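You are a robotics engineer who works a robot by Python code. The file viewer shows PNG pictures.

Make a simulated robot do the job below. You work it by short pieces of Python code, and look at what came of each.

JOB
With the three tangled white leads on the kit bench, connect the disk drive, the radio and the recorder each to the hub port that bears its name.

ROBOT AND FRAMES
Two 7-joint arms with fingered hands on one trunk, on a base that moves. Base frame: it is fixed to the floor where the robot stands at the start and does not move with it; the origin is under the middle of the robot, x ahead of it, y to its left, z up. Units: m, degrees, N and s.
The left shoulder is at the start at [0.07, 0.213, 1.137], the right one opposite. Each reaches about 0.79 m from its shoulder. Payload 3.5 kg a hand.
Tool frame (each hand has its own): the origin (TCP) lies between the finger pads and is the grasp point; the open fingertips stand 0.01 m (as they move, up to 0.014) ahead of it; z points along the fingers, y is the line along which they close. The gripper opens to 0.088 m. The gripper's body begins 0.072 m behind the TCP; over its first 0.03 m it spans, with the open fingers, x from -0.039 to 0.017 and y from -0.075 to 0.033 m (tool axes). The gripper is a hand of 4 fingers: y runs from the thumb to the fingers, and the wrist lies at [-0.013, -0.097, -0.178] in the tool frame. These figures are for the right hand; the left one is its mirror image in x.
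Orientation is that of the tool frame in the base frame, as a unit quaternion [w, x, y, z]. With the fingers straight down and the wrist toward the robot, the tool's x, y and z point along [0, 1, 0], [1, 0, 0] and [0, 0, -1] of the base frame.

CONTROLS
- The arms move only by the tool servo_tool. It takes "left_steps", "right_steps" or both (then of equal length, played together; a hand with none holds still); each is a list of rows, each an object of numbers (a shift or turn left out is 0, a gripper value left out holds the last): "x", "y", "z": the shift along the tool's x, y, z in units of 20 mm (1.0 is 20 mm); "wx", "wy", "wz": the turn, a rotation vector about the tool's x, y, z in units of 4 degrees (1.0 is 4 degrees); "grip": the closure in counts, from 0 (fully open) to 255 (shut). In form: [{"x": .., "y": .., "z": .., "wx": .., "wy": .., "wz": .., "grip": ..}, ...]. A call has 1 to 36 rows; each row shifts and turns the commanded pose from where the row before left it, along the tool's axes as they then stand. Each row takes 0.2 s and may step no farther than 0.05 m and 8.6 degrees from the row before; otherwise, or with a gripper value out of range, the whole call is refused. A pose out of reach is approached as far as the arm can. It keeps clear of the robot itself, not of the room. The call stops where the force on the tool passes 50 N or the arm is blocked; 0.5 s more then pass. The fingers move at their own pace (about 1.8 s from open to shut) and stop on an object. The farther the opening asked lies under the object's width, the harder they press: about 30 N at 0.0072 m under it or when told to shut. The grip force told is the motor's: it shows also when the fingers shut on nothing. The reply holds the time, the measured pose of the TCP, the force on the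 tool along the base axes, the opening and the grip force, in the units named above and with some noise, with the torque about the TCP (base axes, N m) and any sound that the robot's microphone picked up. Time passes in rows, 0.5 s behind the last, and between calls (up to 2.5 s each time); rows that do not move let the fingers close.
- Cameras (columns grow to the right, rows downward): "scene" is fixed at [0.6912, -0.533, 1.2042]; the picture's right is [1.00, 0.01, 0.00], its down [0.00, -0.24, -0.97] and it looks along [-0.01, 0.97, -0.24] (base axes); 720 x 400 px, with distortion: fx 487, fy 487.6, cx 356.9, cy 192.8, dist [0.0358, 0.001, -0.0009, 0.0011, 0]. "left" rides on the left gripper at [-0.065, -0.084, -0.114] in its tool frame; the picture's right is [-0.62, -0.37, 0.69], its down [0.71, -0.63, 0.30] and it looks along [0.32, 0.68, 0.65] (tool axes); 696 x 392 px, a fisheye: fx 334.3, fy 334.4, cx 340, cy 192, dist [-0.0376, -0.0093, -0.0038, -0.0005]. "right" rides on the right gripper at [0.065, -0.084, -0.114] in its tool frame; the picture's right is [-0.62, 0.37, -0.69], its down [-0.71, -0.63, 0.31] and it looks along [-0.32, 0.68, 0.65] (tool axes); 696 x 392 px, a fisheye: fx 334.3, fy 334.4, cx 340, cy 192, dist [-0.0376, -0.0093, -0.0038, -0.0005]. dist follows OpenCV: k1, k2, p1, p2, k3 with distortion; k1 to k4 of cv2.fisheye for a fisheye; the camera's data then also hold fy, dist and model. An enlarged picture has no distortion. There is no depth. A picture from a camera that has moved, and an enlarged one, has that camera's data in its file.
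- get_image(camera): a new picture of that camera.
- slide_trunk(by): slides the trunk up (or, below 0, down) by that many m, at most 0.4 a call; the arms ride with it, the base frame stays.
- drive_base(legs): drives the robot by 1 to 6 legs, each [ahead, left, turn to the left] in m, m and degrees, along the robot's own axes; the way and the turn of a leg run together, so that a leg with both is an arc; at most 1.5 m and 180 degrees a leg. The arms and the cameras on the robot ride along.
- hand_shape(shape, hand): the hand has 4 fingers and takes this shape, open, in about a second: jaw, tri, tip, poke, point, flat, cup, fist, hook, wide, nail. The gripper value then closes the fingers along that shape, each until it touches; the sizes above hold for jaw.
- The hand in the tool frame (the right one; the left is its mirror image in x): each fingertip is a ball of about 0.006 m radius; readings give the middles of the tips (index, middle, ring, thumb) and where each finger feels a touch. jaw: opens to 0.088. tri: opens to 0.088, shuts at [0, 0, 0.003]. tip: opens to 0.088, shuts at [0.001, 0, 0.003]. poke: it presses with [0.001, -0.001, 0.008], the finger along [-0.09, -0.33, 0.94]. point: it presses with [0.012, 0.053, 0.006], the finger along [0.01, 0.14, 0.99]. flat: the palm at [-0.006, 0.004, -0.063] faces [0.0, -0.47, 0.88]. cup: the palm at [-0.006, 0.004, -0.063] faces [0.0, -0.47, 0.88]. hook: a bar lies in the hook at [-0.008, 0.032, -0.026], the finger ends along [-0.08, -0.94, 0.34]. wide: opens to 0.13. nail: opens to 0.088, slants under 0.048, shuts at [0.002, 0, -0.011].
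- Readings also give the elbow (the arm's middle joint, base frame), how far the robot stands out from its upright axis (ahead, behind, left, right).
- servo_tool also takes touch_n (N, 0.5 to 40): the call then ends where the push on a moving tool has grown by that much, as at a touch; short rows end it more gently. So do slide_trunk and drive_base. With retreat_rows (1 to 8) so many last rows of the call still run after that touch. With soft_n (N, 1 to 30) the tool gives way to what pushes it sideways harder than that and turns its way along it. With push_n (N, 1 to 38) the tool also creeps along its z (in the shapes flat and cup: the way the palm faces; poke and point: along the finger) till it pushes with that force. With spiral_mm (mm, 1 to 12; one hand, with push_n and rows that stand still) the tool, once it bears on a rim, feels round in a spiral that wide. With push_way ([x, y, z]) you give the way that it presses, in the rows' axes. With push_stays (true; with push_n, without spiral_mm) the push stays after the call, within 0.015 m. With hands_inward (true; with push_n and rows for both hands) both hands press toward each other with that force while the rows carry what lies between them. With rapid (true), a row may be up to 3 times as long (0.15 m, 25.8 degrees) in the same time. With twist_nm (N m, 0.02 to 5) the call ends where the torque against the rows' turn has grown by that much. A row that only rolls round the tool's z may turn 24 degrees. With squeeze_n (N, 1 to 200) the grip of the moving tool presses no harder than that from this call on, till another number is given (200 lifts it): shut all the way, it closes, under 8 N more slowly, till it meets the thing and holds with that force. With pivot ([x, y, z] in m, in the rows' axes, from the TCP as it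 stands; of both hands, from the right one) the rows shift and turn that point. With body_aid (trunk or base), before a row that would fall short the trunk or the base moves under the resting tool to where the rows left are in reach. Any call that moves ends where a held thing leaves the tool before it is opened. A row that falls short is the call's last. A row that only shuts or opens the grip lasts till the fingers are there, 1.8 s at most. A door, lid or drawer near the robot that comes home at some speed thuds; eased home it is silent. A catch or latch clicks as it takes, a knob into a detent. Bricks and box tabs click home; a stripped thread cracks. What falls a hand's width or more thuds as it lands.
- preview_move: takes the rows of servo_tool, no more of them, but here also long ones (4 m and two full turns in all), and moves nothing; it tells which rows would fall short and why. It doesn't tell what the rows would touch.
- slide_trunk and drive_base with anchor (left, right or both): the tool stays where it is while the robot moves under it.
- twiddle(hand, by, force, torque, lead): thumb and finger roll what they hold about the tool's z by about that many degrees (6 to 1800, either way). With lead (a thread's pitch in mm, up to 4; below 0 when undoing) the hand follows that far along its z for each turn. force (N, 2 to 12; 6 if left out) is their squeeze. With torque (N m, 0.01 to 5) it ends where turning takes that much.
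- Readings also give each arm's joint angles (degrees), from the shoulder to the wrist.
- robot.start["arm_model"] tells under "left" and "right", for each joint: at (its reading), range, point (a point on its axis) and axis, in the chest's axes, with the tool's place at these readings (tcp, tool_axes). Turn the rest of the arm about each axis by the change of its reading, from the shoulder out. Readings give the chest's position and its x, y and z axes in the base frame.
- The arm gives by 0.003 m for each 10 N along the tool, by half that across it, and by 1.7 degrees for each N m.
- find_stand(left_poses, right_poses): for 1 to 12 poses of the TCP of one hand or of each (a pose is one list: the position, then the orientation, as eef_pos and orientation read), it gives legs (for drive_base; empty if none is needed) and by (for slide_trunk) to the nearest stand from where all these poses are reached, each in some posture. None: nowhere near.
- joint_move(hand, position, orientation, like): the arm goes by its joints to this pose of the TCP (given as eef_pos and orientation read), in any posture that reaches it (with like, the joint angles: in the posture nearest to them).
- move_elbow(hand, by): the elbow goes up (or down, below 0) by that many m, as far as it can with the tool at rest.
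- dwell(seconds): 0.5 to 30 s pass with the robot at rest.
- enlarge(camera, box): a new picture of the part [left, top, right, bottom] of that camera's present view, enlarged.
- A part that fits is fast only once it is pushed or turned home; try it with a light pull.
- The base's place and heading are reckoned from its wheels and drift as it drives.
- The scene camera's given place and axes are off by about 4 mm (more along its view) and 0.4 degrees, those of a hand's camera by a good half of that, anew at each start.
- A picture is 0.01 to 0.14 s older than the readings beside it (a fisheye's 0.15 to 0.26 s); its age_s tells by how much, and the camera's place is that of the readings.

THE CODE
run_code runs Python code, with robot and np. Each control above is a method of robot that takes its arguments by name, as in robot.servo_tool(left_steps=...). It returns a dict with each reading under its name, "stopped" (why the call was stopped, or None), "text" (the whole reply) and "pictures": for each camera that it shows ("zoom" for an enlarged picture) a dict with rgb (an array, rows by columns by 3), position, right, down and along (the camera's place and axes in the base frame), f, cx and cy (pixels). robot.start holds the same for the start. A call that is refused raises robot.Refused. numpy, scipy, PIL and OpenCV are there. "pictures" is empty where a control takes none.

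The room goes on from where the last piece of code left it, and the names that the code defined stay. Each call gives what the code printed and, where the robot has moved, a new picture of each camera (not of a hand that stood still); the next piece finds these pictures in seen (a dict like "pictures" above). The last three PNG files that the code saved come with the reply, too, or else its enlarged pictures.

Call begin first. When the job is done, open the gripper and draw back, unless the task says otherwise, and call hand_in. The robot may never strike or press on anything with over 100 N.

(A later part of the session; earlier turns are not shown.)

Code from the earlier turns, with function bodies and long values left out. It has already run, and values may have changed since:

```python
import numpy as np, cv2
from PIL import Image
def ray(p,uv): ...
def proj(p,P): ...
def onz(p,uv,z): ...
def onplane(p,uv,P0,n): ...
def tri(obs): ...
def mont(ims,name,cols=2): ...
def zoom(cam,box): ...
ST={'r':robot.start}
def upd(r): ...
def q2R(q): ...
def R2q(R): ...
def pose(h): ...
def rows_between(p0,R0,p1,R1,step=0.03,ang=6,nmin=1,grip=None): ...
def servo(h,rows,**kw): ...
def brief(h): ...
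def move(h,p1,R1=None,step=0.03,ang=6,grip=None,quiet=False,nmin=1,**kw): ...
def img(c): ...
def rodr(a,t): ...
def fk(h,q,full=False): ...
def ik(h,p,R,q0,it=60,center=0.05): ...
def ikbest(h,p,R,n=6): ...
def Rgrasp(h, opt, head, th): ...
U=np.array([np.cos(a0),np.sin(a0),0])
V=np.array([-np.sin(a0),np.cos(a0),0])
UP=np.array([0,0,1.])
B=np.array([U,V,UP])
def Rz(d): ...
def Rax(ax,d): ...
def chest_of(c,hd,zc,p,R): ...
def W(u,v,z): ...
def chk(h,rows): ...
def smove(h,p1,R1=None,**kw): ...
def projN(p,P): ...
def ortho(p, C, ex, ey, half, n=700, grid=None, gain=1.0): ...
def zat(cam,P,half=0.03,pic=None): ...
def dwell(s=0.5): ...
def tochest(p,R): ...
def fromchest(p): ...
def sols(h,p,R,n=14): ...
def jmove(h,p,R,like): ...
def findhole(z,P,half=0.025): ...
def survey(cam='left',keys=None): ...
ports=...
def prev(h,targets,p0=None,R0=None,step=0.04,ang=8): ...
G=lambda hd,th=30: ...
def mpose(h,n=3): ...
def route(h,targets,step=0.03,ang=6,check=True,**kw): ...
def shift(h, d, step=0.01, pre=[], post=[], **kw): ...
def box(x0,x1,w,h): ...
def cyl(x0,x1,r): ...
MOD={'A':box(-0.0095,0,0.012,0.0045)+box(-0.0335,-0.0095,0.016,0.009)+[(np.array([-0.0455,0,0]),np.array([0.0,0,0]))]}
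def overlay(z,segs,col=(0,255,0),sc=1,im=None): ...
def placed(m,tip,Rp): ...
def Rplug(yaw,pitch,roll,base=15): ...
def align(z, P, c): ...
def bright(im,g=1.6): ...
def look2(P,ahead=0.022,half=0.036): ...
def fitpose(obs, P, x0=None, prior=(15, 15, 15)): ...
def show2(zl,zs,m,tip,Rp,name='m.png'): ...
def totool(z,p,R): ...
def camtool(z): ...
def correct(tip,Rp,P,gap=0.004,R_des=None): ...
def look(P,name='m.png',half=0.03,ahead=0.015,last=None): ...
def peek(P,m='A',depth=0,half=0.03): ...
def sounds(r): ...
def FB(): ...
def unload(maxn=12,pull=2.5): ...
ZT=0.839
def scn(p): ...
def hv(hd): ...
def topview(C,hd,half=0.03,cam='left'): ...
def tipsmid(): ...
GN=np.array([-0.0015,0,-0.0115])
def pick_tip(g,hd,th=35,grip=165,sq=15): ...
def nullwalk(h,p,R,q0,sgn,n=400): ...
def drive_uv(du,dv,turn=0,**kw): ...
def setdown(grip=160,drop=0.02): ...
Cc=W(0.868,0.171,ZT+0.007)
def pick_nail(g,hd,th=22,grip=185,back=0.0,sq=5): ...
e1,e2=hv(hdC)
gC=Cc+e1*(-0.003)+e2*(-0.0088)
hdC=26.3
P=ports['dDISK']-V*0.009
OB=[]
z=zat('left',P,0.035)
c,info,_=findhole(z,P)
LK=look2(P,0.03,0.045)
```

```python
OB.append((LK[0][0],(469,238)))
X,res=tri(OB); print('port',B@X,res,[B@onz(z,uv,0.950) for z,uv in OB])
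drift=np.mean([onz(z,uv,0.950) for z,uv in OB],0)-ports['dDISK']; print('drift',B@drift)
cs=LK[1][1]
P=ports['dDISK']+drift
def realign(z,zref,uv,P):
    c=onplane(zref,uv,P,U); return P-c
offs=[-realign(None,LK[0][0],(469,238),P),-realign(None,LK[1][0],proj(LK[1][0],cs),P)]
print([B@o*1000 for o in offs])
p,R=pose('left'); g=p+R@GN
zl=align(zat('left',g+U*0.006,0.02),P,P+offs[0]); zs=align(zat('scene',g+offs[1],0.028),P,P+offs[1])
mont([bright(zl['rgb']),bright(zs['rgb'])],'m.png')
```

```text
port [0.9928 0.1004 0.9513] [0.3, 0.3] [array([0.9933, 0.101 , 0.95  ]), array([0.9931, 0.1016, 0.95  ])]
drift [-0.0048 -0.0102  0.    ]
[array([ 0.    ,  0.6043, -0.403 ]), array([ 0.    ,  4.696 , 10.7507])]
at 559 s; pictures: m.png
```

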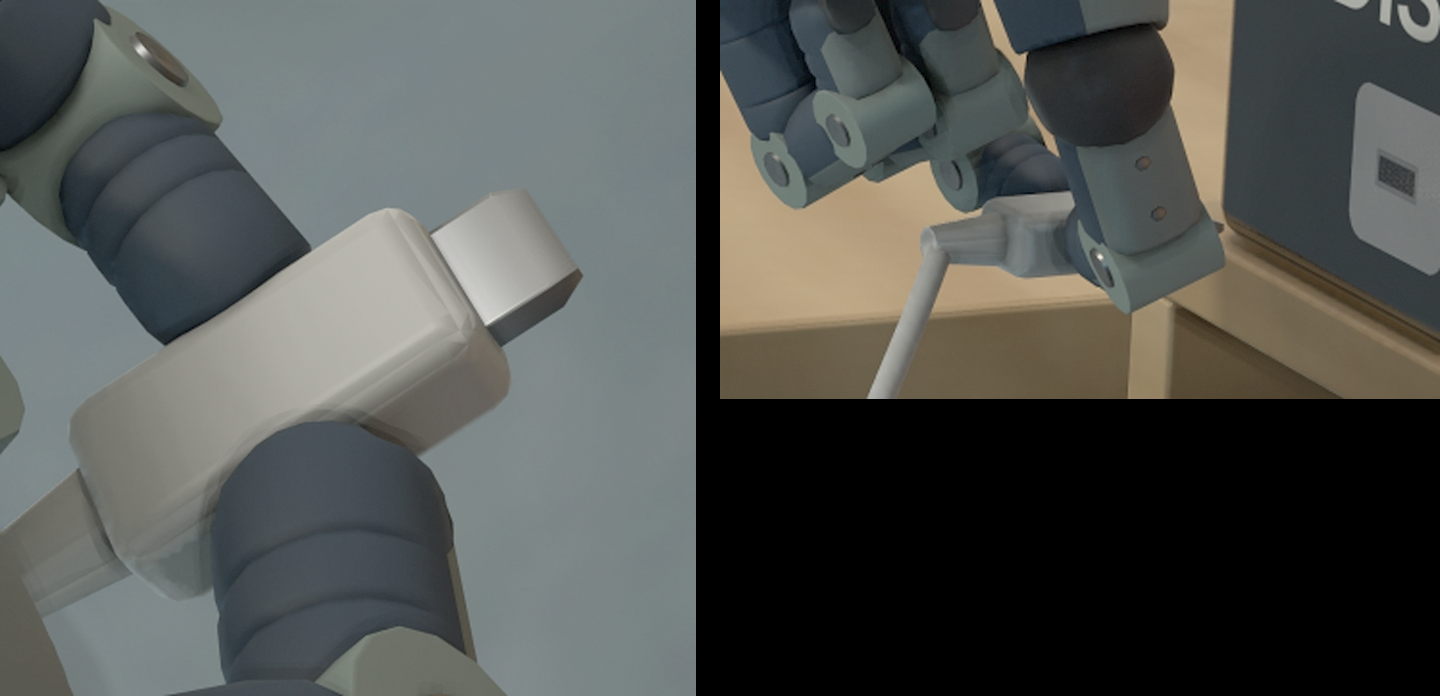

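```python
MOD['C']=box(-0.0067,0,0.008,0.0026)+box(-0.0322,-0.0067,0.012,0.0075)+[(np.array([-0.0425,0,0]),np.array([0.0,0,0]))]
obs=[(zl,(432,233),(-6.7,4,1.3),1),(zl,(485,325),(-6.7,-4,1.3),1),(zl,(501,346),(-6.7,-4,-1.3),1),(zl,(526,191),(0,4,0.4),1),(zl,(579,268),(0,-4,0.4),1),(zl,(494,193),(-1.8,4,1.3),1),(zl,(565,304),(-1.8,-4,-1.3),0.7),
 (zl,(79,408),(-31.5,5.4,3.3),0.7),(zl,(390,210),(-7.5,5.4,3.3),0.7),(zl,(185,598),(-31.3,-5.6,-3.2),0.7),(zl,(503,398),(-7.5,-5.6,-3.2),0.7),
 (zs,(208,241),(-42.5,0,0),1),(zs,(503,228),(0,-4,0),0.7),(zs,(300,273),(-31.5,-5.6,-3.2),0.5)]
x,tip,Rp=fitpose(obs,P,x0=np.array([-30,0,0,0,0,0.]))
show2(zl,zs,'C',tip,Rp)
```

```text
tip-port (u,v,z mm), yaw,pitch,roll: [-27.5   2.1  -4.9   1.9  -0.7  -3.1] sd [0.1 0.3 0.4 0.6 0.6 2.2] res mm [-0.1  0.2  0.2 -0.1  0.1 -0.  -0.1 -0.4  0.4  0.1  0.1 -0.   0.2 -0.2  0.   0.8  0.4  0.1  0.3  0.2  0.5 -0.5 -0.9 -0.3 -0.5 -0.3 -0.4 -0.5]
at 559 s; pictures: m.png
```

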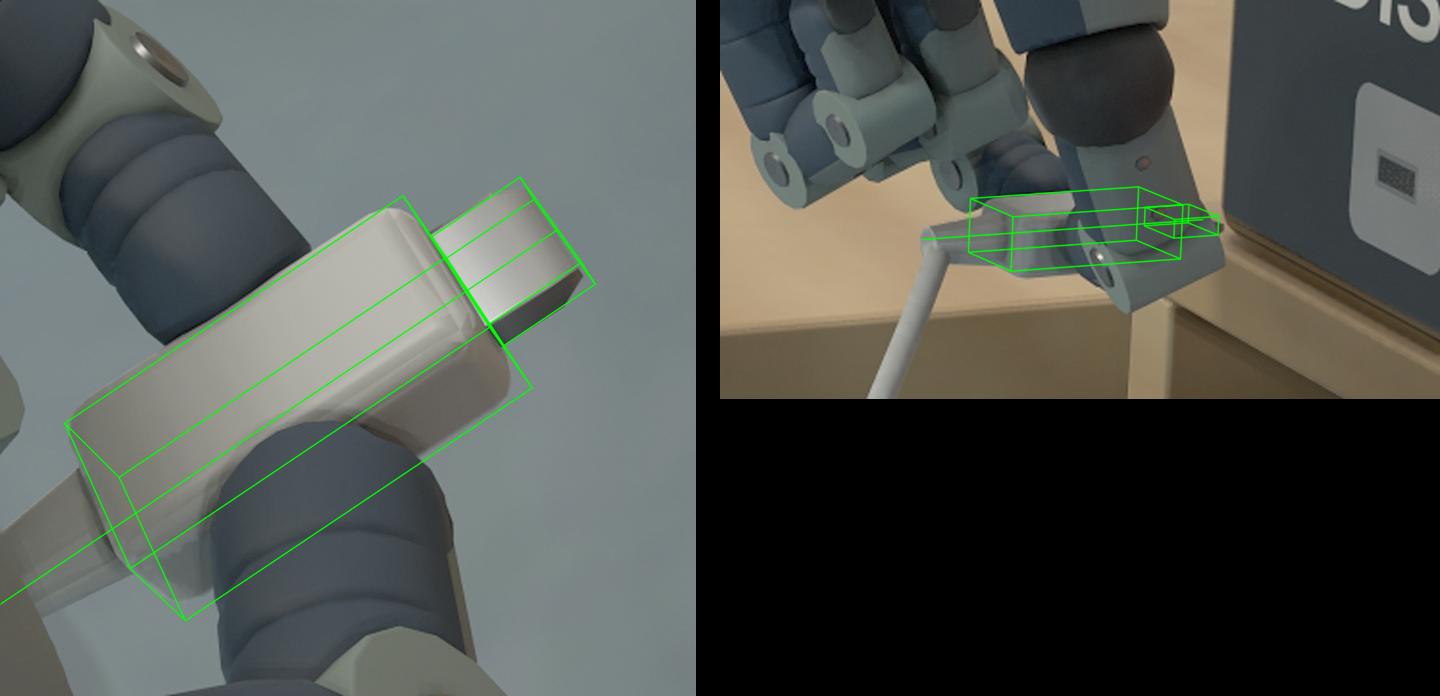

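```python
correct(tip,Rplug(1.9,-0.7,-3),P,gap=0.005)
zl,zs=peek(P,half=0.027)
show2(zl,zs,'C',P-U*0.005,Rplug(0,0,0))
```

```text
left t 564.0 pos [0.9119 0.3474 0.9451] F [0.2, 0.1, -0.8] open 0.0083 gf 6.9 stop None
[131.0, 46.5, -23.9, 79.7, 40.8, -2.2, 68.8]
at 565 s; pictures: scene, left, m.png
```

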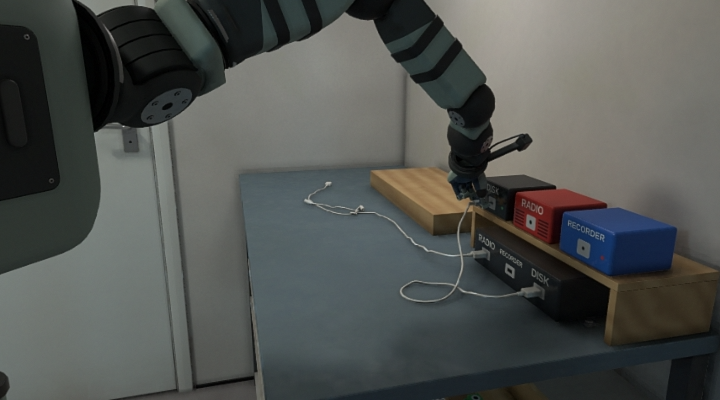

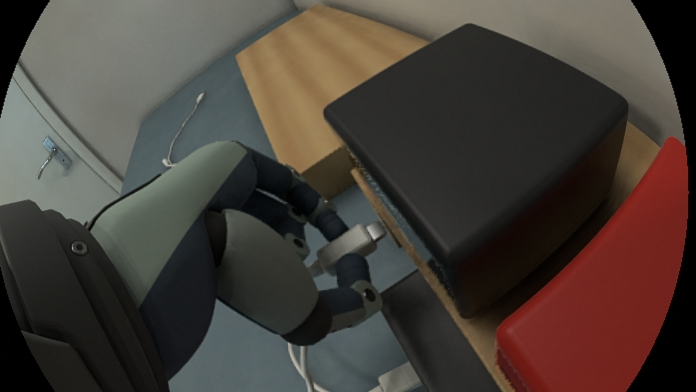

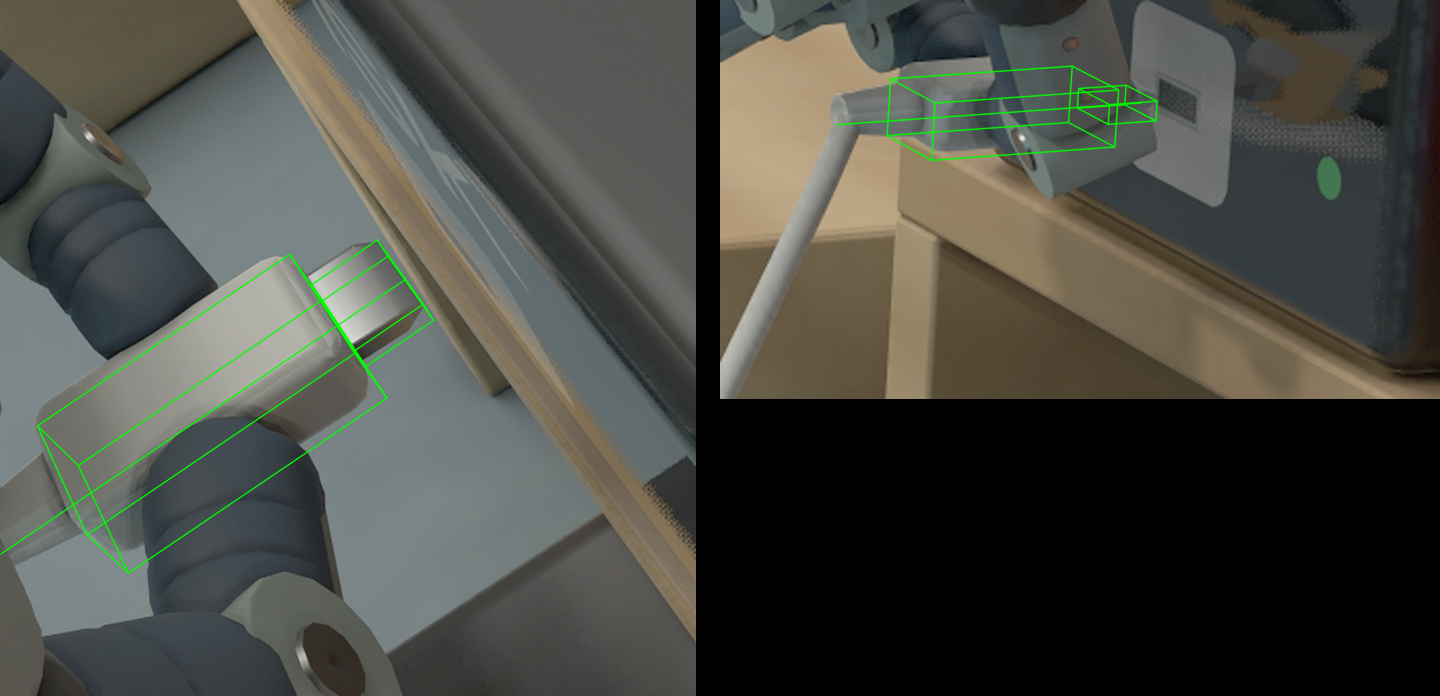

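```python
shift('left',-UP*0.0015); dwell(); p_start=pose('left')[0]
zl,zs=peek(P,half=0.027); k1=[overlay(zs,placed('C',P-U*0.005,Rplug(0,0,0)),im=bright(zs['rgb']))]
r=shift('left',U*0.014,step=0.0006,touch_n=4); brief('left'); print(B@(pose('left')[0]-p_start)*1000,FB(), sounds(r))
zl,zs=peek(P,half=0.027)
im2=overlay(zs,placed('C',P+U*0.002,Rplug(0,0,0)),im=bright(zs['rgb']))
mont([bright(zl['rgb']),np.vstack([k1[0][:348],im2[:348]])],'m.png')
```

```text
left t 573.7 pos [0.9184 0.3509 0.9436] F [-2.2, 0.0, -0.1] open 0.0069 gf 14.7 stop stopped in row 18 (left hand): the force on the tool changed by as much as was asked; the commanded pose now lies on the row's line, as far along as the tool got
[ 6.139  0.115 -0.7  ] [-2.125   0.5694 -0.1   ] []
at 575 s; pictures: scene, left, m.png
```

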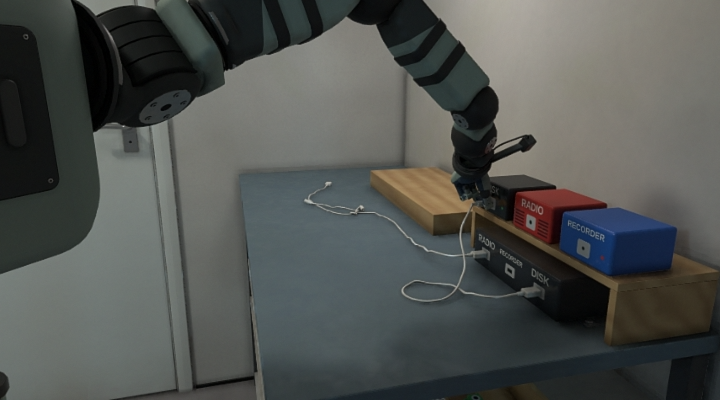

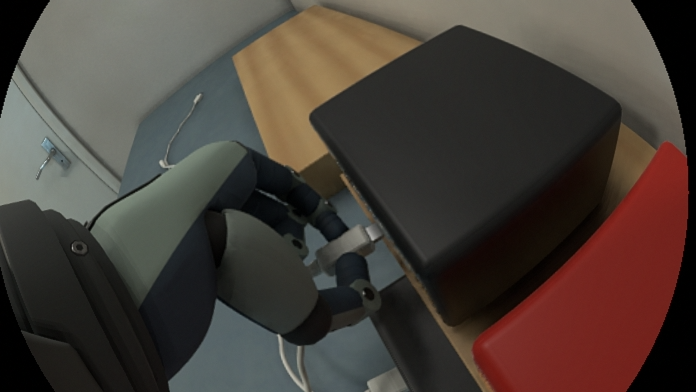

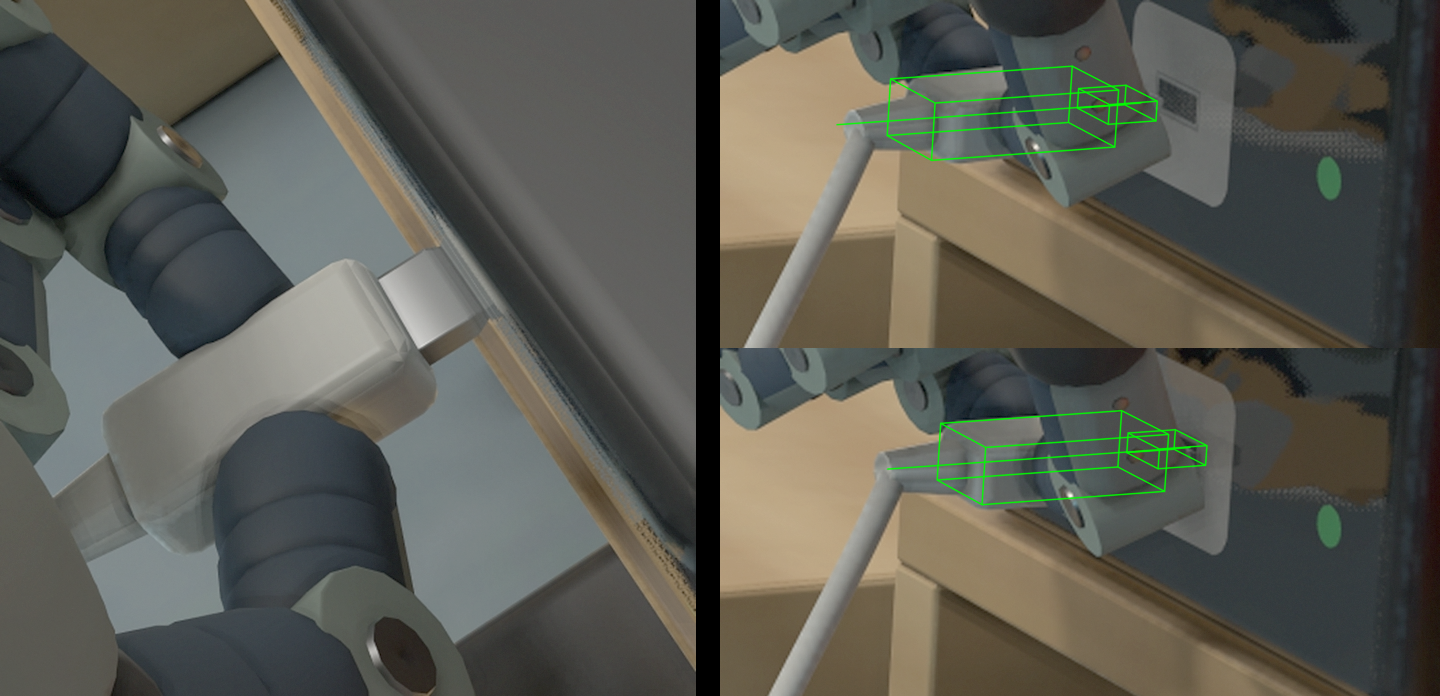

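```python
def plate(P,w=0.026,h=0.0227,hw=0.0098,hh=0.0038,r=0.003):
    S_=[]
    pts=[]
    for sx,sy,a in [(1,1,0),(-1,1,90),(-1,-1,180),(1,-1,270)]:
        for t in np.radians(a+np.linspace(0,90,4)):
            pts.append(P+V*(sx*(w/2-r)+r*np.cos(t))+UP*(sy*(h/2-r)+r*np.sin(t)))
    S_+=list(zip(pts,pts[1:]+pts[:1]))
    q=[P+V*a*hw/2+UP*b*hh/2 for a,b in [(1,1),(-1,1),(-1,-1),(1,-1)]]
    return S_+list(zip(q,q[1:]+q[:1]))
shift('left',-U*0.012,step=0.002); dwell()
zl,zs=peek(P,half=0.027)
mont([bright(zl['rgb'],2),overlay(zl,plate(P),im=bright(zl['rgb'],2)),overlay(zs,plate(P),im=bright(zs['rgb']))],'m.png')
```

```text
at 580 s; pictures: scene, left, m.png
```

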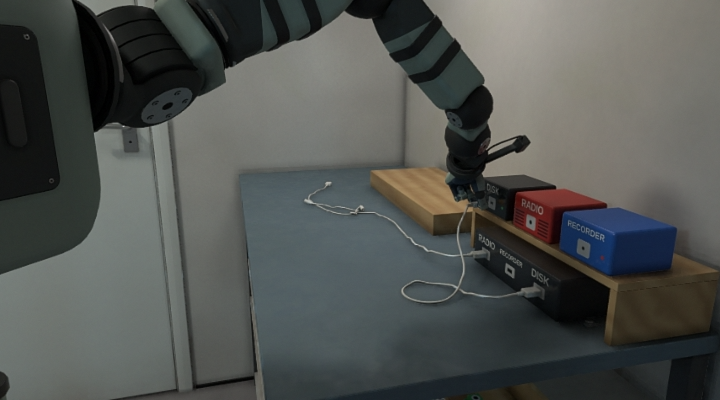

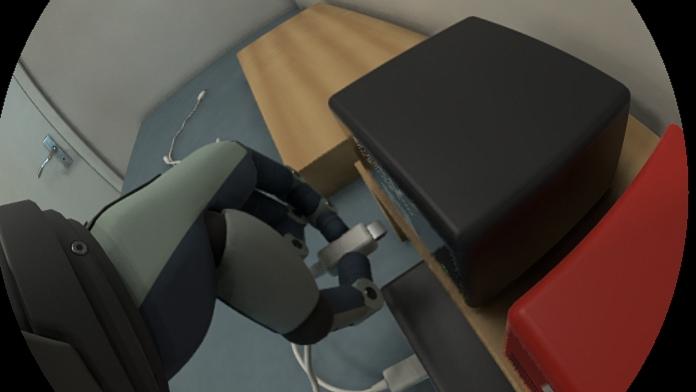

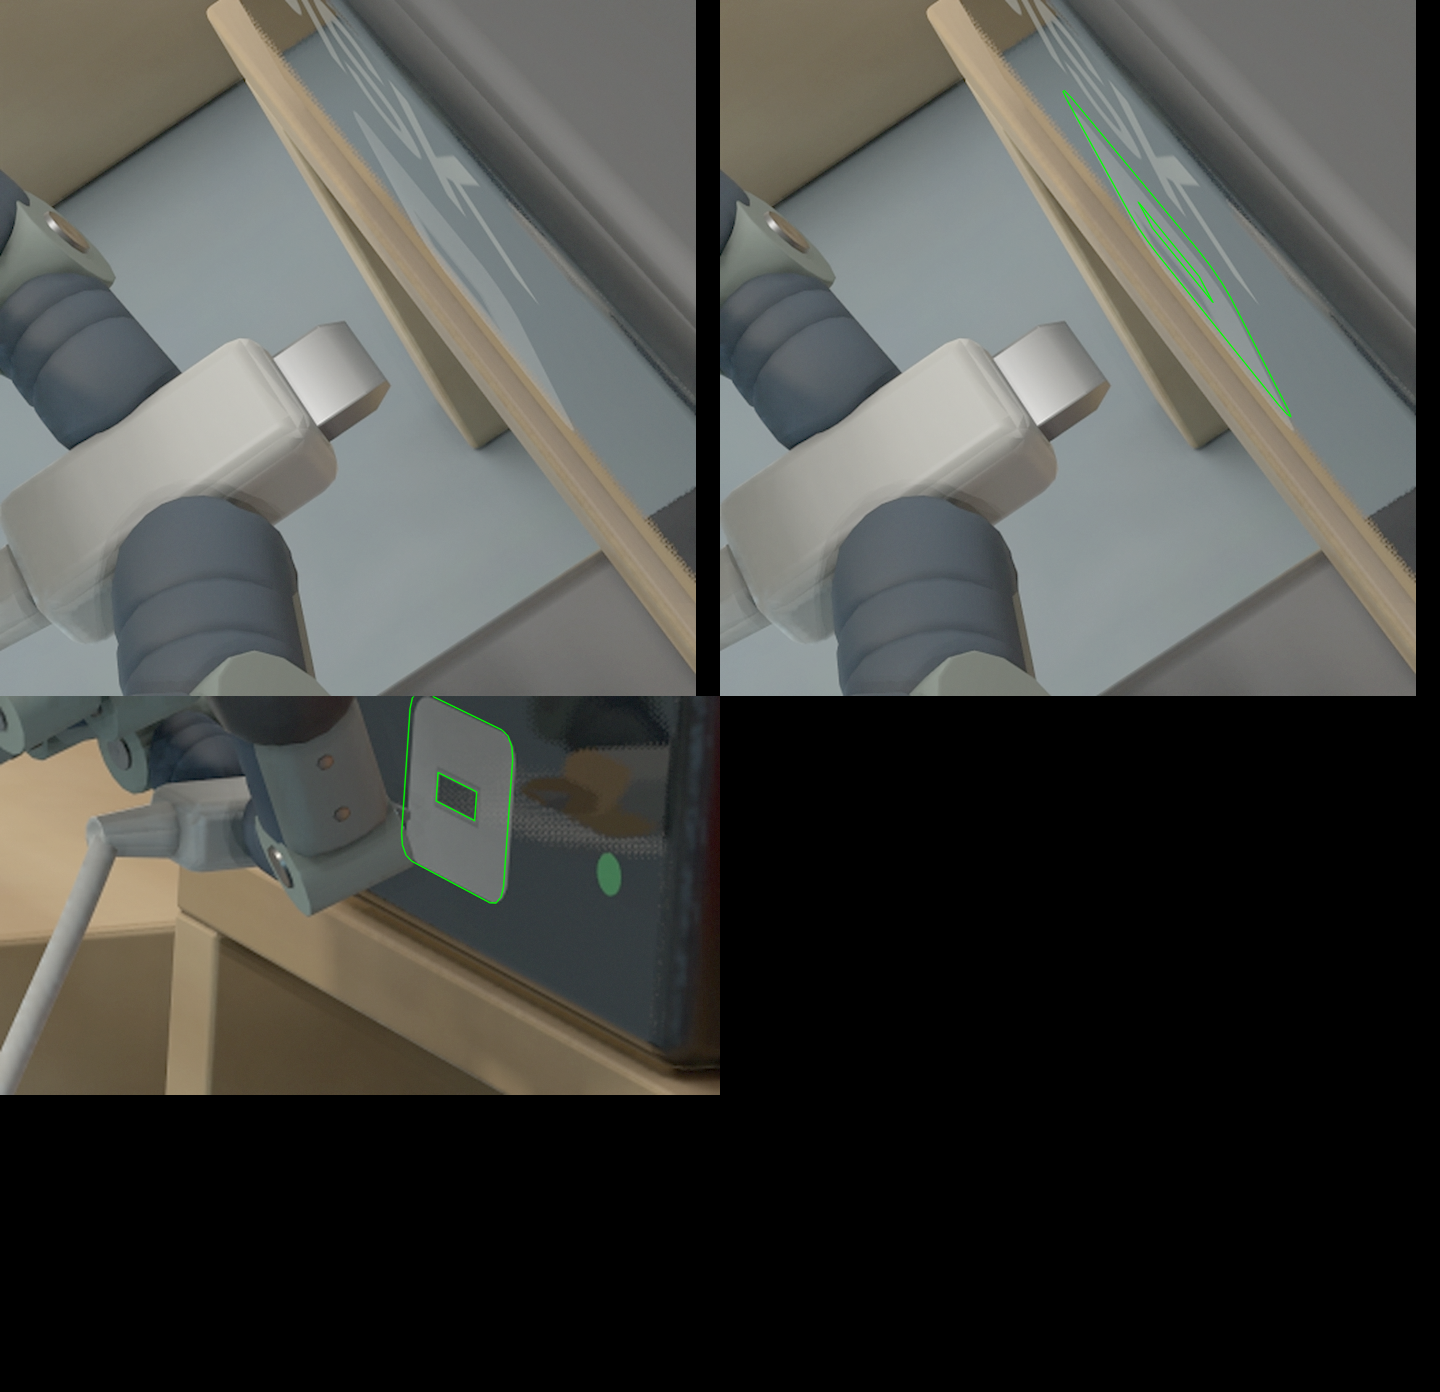

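```python
def alignray(z,P,uv):
    o,d=ray(z,uv); c=o+d*((P-o)@d); z=dict(z); z['position']=z['position']+(P-c); return z
zl=alignray(zl,P,(457,270))
MOD['C']=box(-0.0067,0,0.008,0.0026)+box(-0.0318,-0.0067,0.012,0.0075)+[(np.array([-0.0418,0,0]),np.array([0.0,0,0]))]
obs=[(zl,(274,355),(-6.7,4,1.3),1),(zl,(318,425),(-6.7,-4,1.3),1),(zl,(329,440),(-6.7,-4,-1.3),1),(zl,(345,321),(0,4,0.4),1),(zl,(387,378),(0,-4,0.4),1),(zl,(320,324),(-1.8,4,1.3),1),(zl,(378,407),(-1.8,-4,-1.3),0.7),
 (zl,(7,505),(-31.2,5.2,3.5),0.7),(zl,(243,339),(-7.5,5.4,3.3),0.7),(zl,(95,641),(-31.0,-5.2,-3.0),0.7),(zl,(332,478),(-7.5,-5.6,-3.2),0.7),
 (zs,(94,135),(-41.8,0,0),1),(zs,(409,119),(0,-4,0),0.7),(zs,(193,171),(-31,-5.6,-3.5),0.5)]
x,tip,Rp=fitpose(obs,P,x0=np.array([-10,0,0,0,0,0.]))
mont([overlay(q,placed('C',tip,Rp)+plate(P),im=bright(q['rgb'],1.8)) for q in (zl,zs)],'m.png')
```

```text
tip-port (u,v,z mm), yaw,pitch,roll: [-9.8 -1.6 -0.3  0.9  0.4 -0.2] sd [0.1 0.3 0.4 0.6 0.7 2.2] res mm [-0.2  0.3 -0.1 -0.  -0.1  0.1 -0.2 -0.2  0.2  0.3  0.   0.1  0.  -0.1  0.2  0.1  0.2  0.1 -0.  -0.4  0.3 -0.4  0.   0.1 -0.  -0.1 -0.1 -0.3]
at 580 s; pictures: m.png
```

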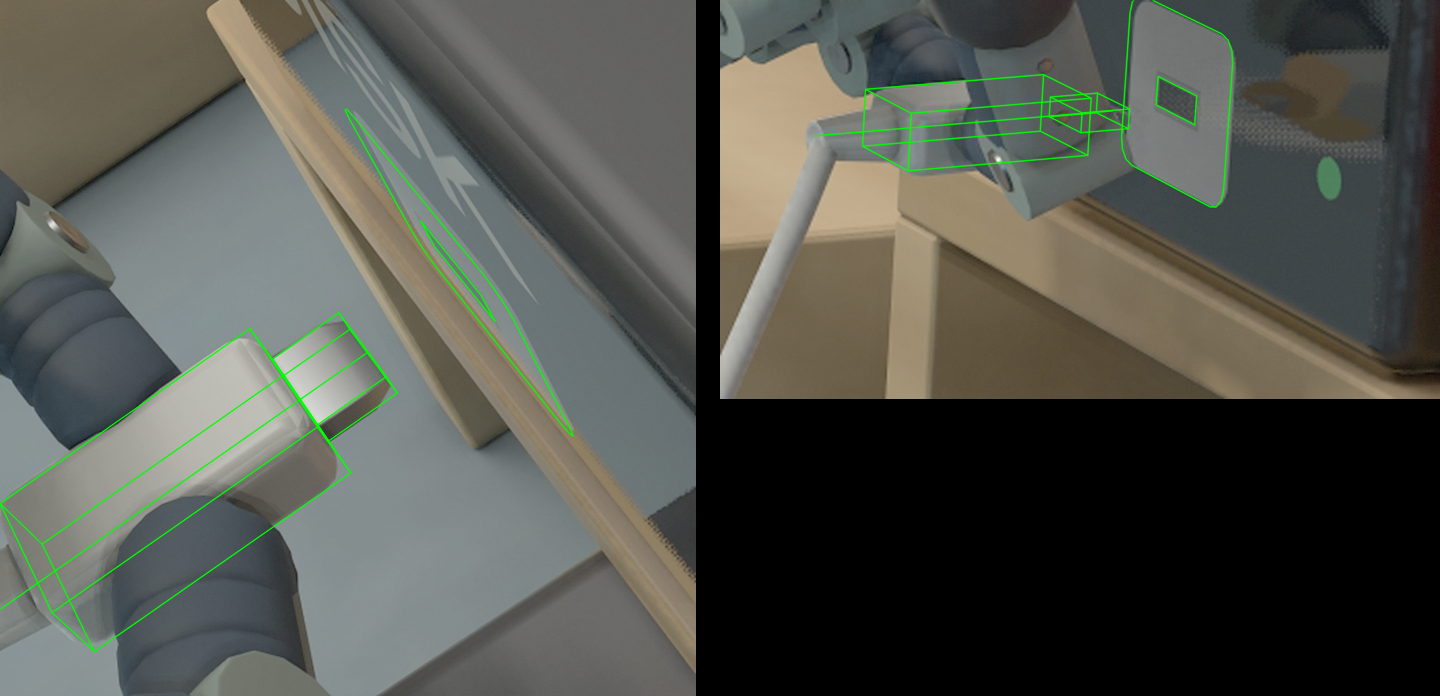

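```python
p,R=pose('left'); zlT=dict(zl)
# plug pose in the hand camera's own frame
def incam(z,X): d=X-z['position']; return np.array([d@z['right'],d@z['down'],d@z['along']])
def outcam(z,c): return z['position']+c[0]*z['right']+c[1]*z['down']+c[2]*z['along']
tipc=incam(zl,tip)
shift('left',U*0.004+V*0.0015+UP*0.0003,step=0.001); dwell(); brief('left')
zl,zs=peek(P,half=0.027)
zl['position']=zl['position']+(P-U*0.0058-outcam(zl,tipc))
mont([overlay(zl,plate(P),im=bright(zl['rgb'],2)),overlay(zs,placed('C',P-U*0.0058,Rplug(0.9,0.4,0)),im=bright(zs['rgb'],1.8))],'m.png')
```

```text
left t 583.8 pos [0.9102 0.3492 0.9419] F [0.1, 1.0, -0.2] open 0.0066 gf 7.4 stop None
at 585 s; pictures: scene, left, m.png
```

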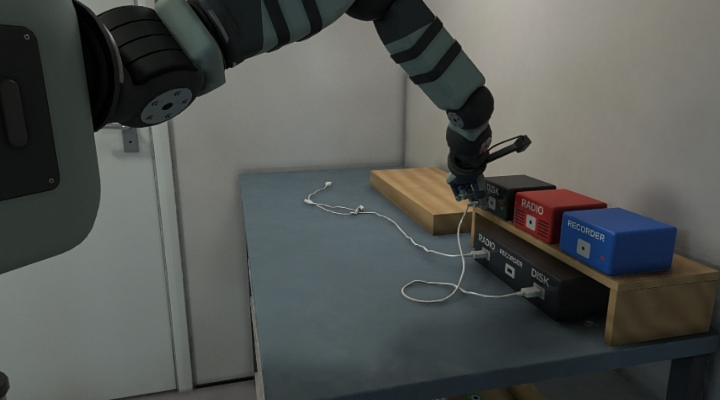

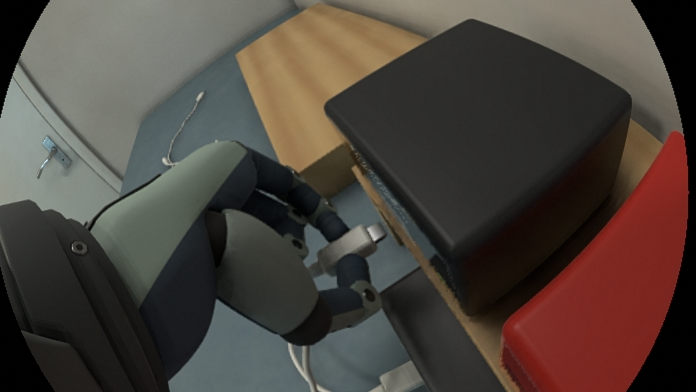

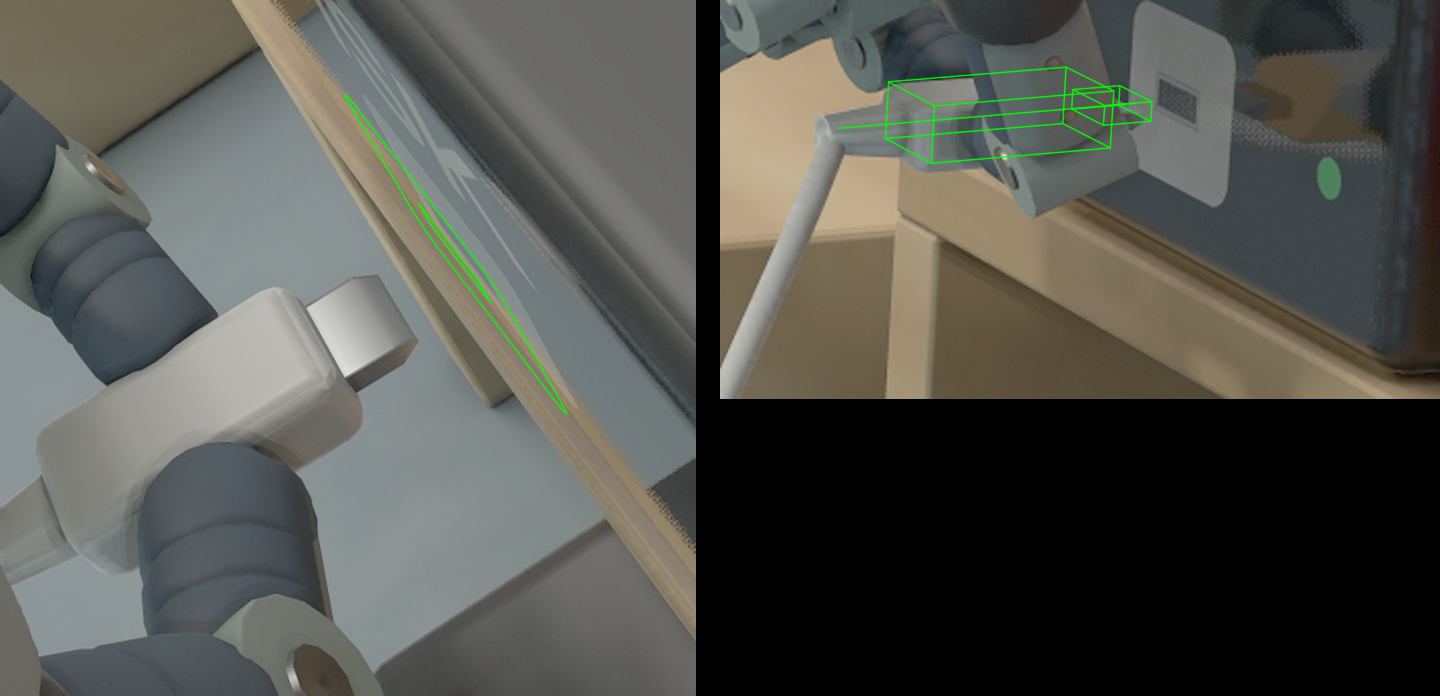

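```python
p_start=pose('left')[0]
r=shift('left',U*0.018-V*0.0003,step=0.0006,touch_n=5); brief('left'); print(B@(pose('left')[0]-p_start)*1000,FB(), sounds(r))
zl,zs=peek(P,half=0.027)
mont([bright(zl['rgb']),overlay(zs,placed('C',P+U*0.002,Rplug(0,0,0)),im=bright(zs['rgb']))],'m.png')
```

```text
left t 591.0 pos [0.9183 0.3514 0.9434] F [0.4, -0.6, 0.1] open 0.0066 gf 15.1 stop stopped in row 19 (left hand): the force on the tool changed by as much as was asked; the commanded pose now lies on the row's line, as far along as the tool got
[8.3934 0.0286 1.5   ] [ 0.2311 -0.6831  0.1   ] []
at 592 s; pictures: scene, left, m.png
```

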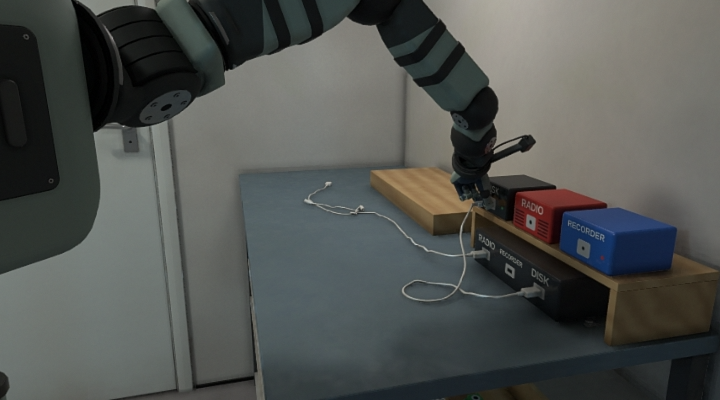

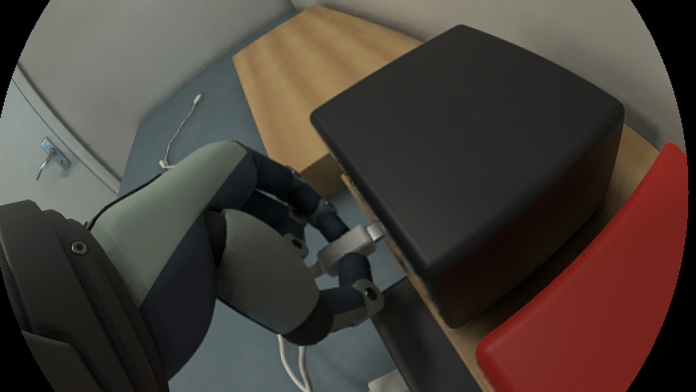

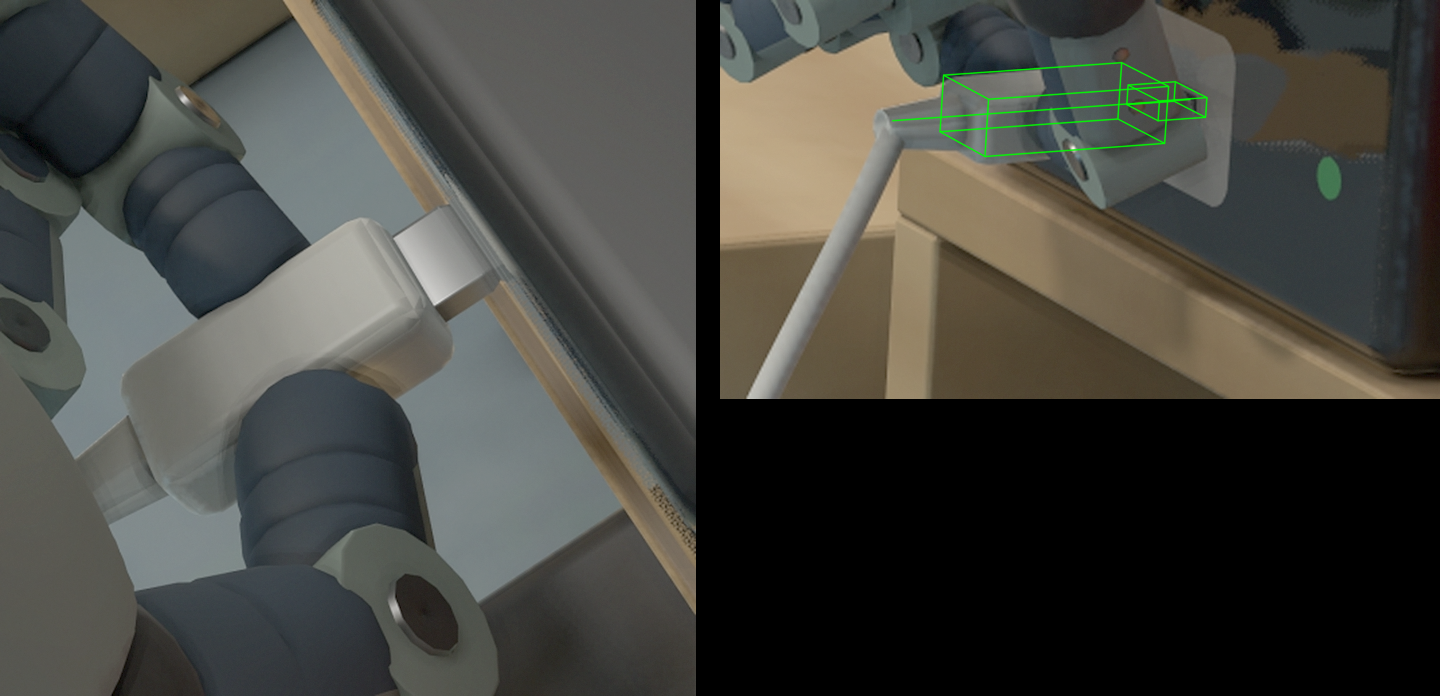

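```python
servo('left',[{'grip':255}],squeeze_n=25)
r=shift('left',U*0.013,step=0.0006,touch_n=10); brief('left'); print(B@(pose('left')[0]-p_start)*1000,FB(), sounds(r))
zl,zs=peek(P,half=0.027)
mont([bright(zl['rgb']),overlay(zs,placed('C',P+U*0.0067,Rplug(0,0,0))+plate(P),im=bright(zs['rgb']))],'m.png')
```

```text
left t 599.1 pos [0.9218 0.3525 0.9443] F [-5.9, -1.5, 1.0] open 0.006 gf 24.9 stop stopped in row 20 (left hand): the force on the tool changed by as much as was asked; the commanded pose now lies on the row's line, as far along as the tool got
[12.0588  0.1853  2.4   ] [-6.0872  0.0781  1.    ] []
at 600 s; pictures: scene, left, m.png
```

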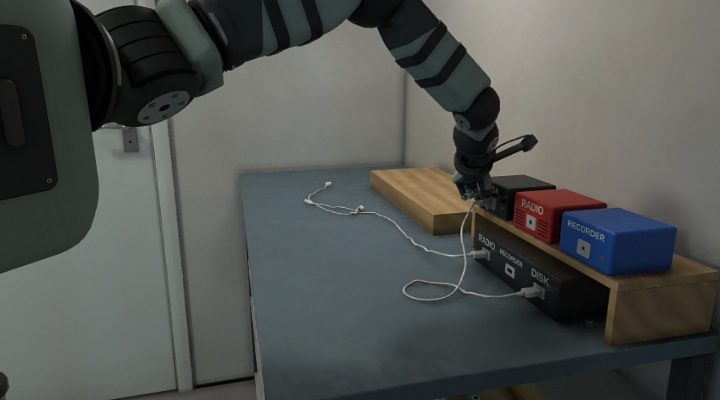

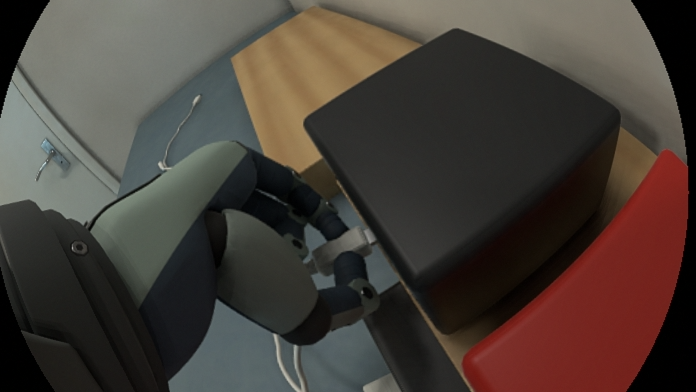

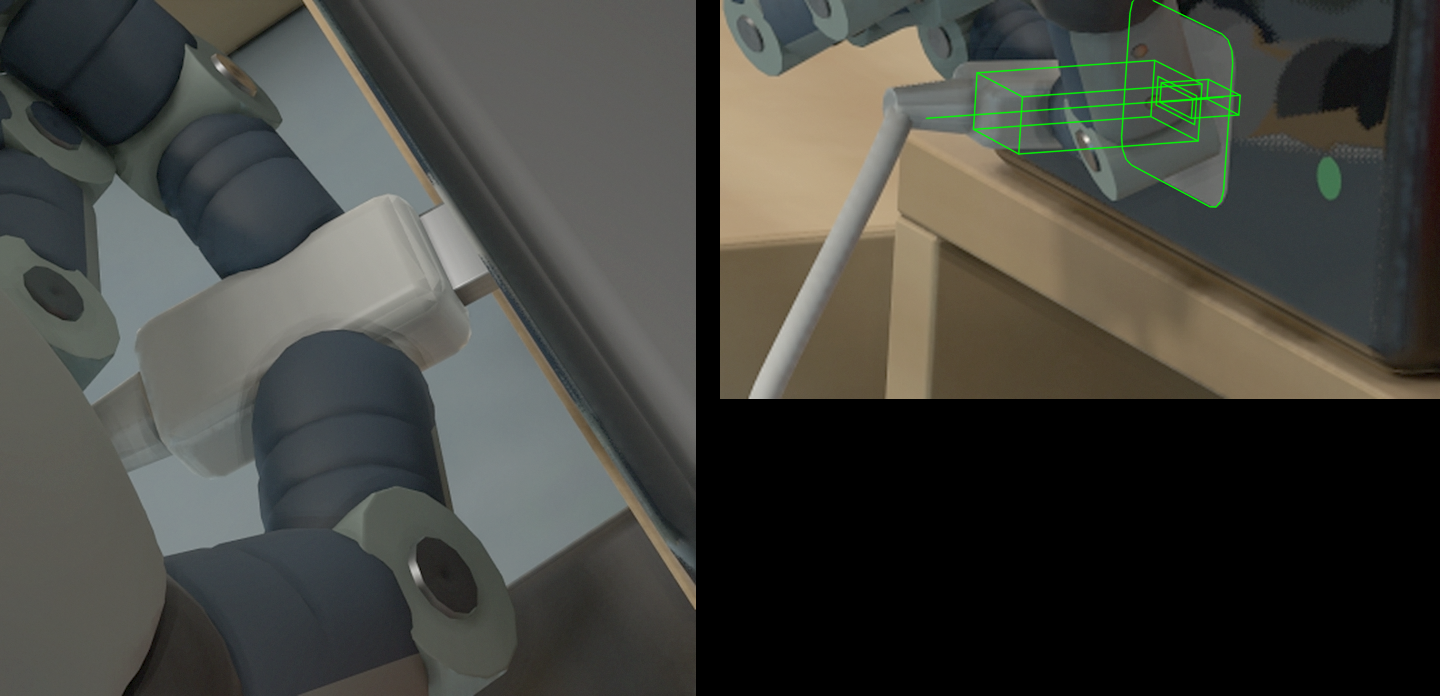

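```python
shift('left',-UP*0.0018,step=0.0006); brief('left')
r=shift('left',U*0.010-UP*0.0008,step=0.0006,touch_n=9); brief('left'); print(B@(pose('left')[0]-p_start)*1000,FB(), sounds(r))
zl,zs=peek(P,half=0.027)
mont([bright(zl['rgb']),overlay(zs,placed('C',P+U*0.0067,Rplug(0,0,0))+plate(P),im=bright(zs['rgb']))],'m.png')
```

```text
left t 602.8 pos [0.9214 0.3527 0.9423] F [-6.2, -1.1, 1.2] open 0.0062 gf 25.6 stop None
left t 606.9 pos [0.9235 0.3521 0.9433] F [-6.1, -0.9, 1.2] open 0.0076 gf 25.7 stop stopped in row 17 (left hand): the force on the tool changed by as much as was asked; the commanded pose now lies on the row's line, as far along as the tool got
[13.5974 -0.6411  1.4   ] [-6.1251  0.7095  1.2   ] ['heard: snap']
at 608 s; pictures: scene, left, m.png
```

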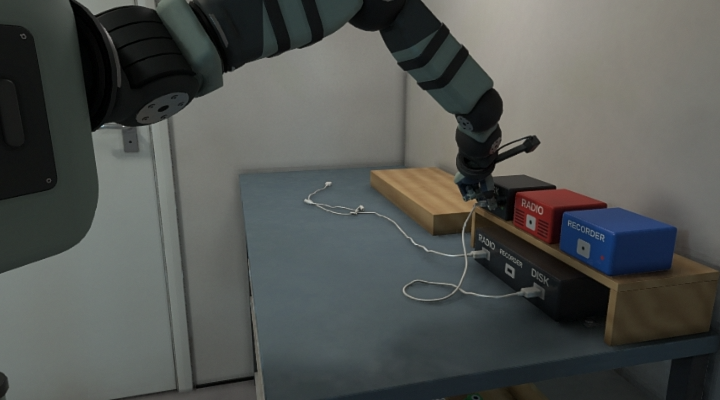

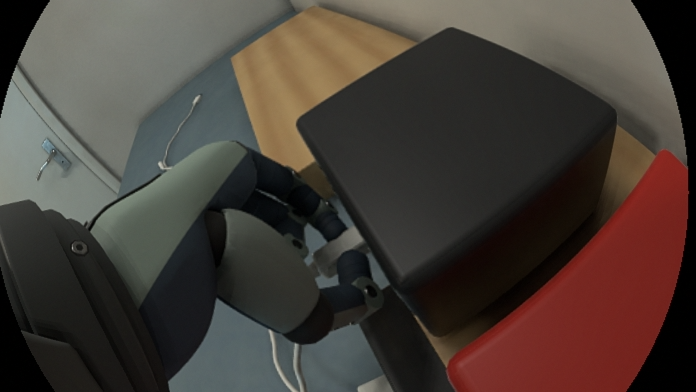

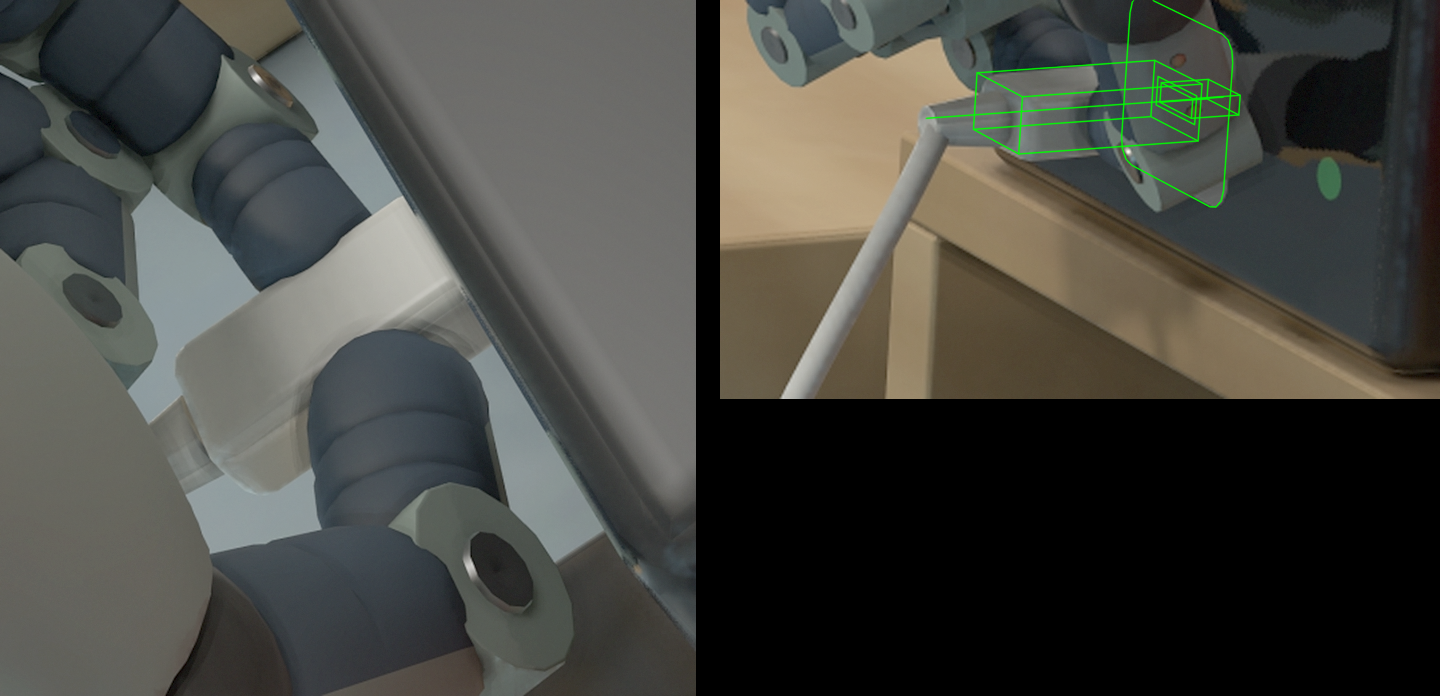

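```python
unload(pull=2.2)
shift('left',U*0.001,step=0.001)
servo('left',[{'grip':160}])
p,R=pose('left')
route('left',[(p-U*0.006+UP*0.022,R),(p-U*0.06+UP*0.04,G(15,30))],step=0.006,ang=3)
zl,zs=peek(P,half=0.03)
```

```text
[13.7 -0.7  1.8] [-6.7 -1.2  0.1] []
[13.9 -0.1 -0.3] [-0.3  1.3  1. ] []
[13.7 -0.2 -0.2] [2.1 2.8 1.1] []
[13.6 -0.2 -0.1] [3.2 1.3 0.4] []
[1, 3] every row is in reach
left t 621.4 pos [0.8651 0.3363 0.9819] F [-0.1, 0.0, 0.2] open 0.0329 gf 0.1 stop None
  err [-0.  -0.4  0.3] 0.39 [150.8, 44.9, -34.1, 100.0, 42.2, 10.1, 76.5]
at 622 s; pictures: scene, left, m.png
```

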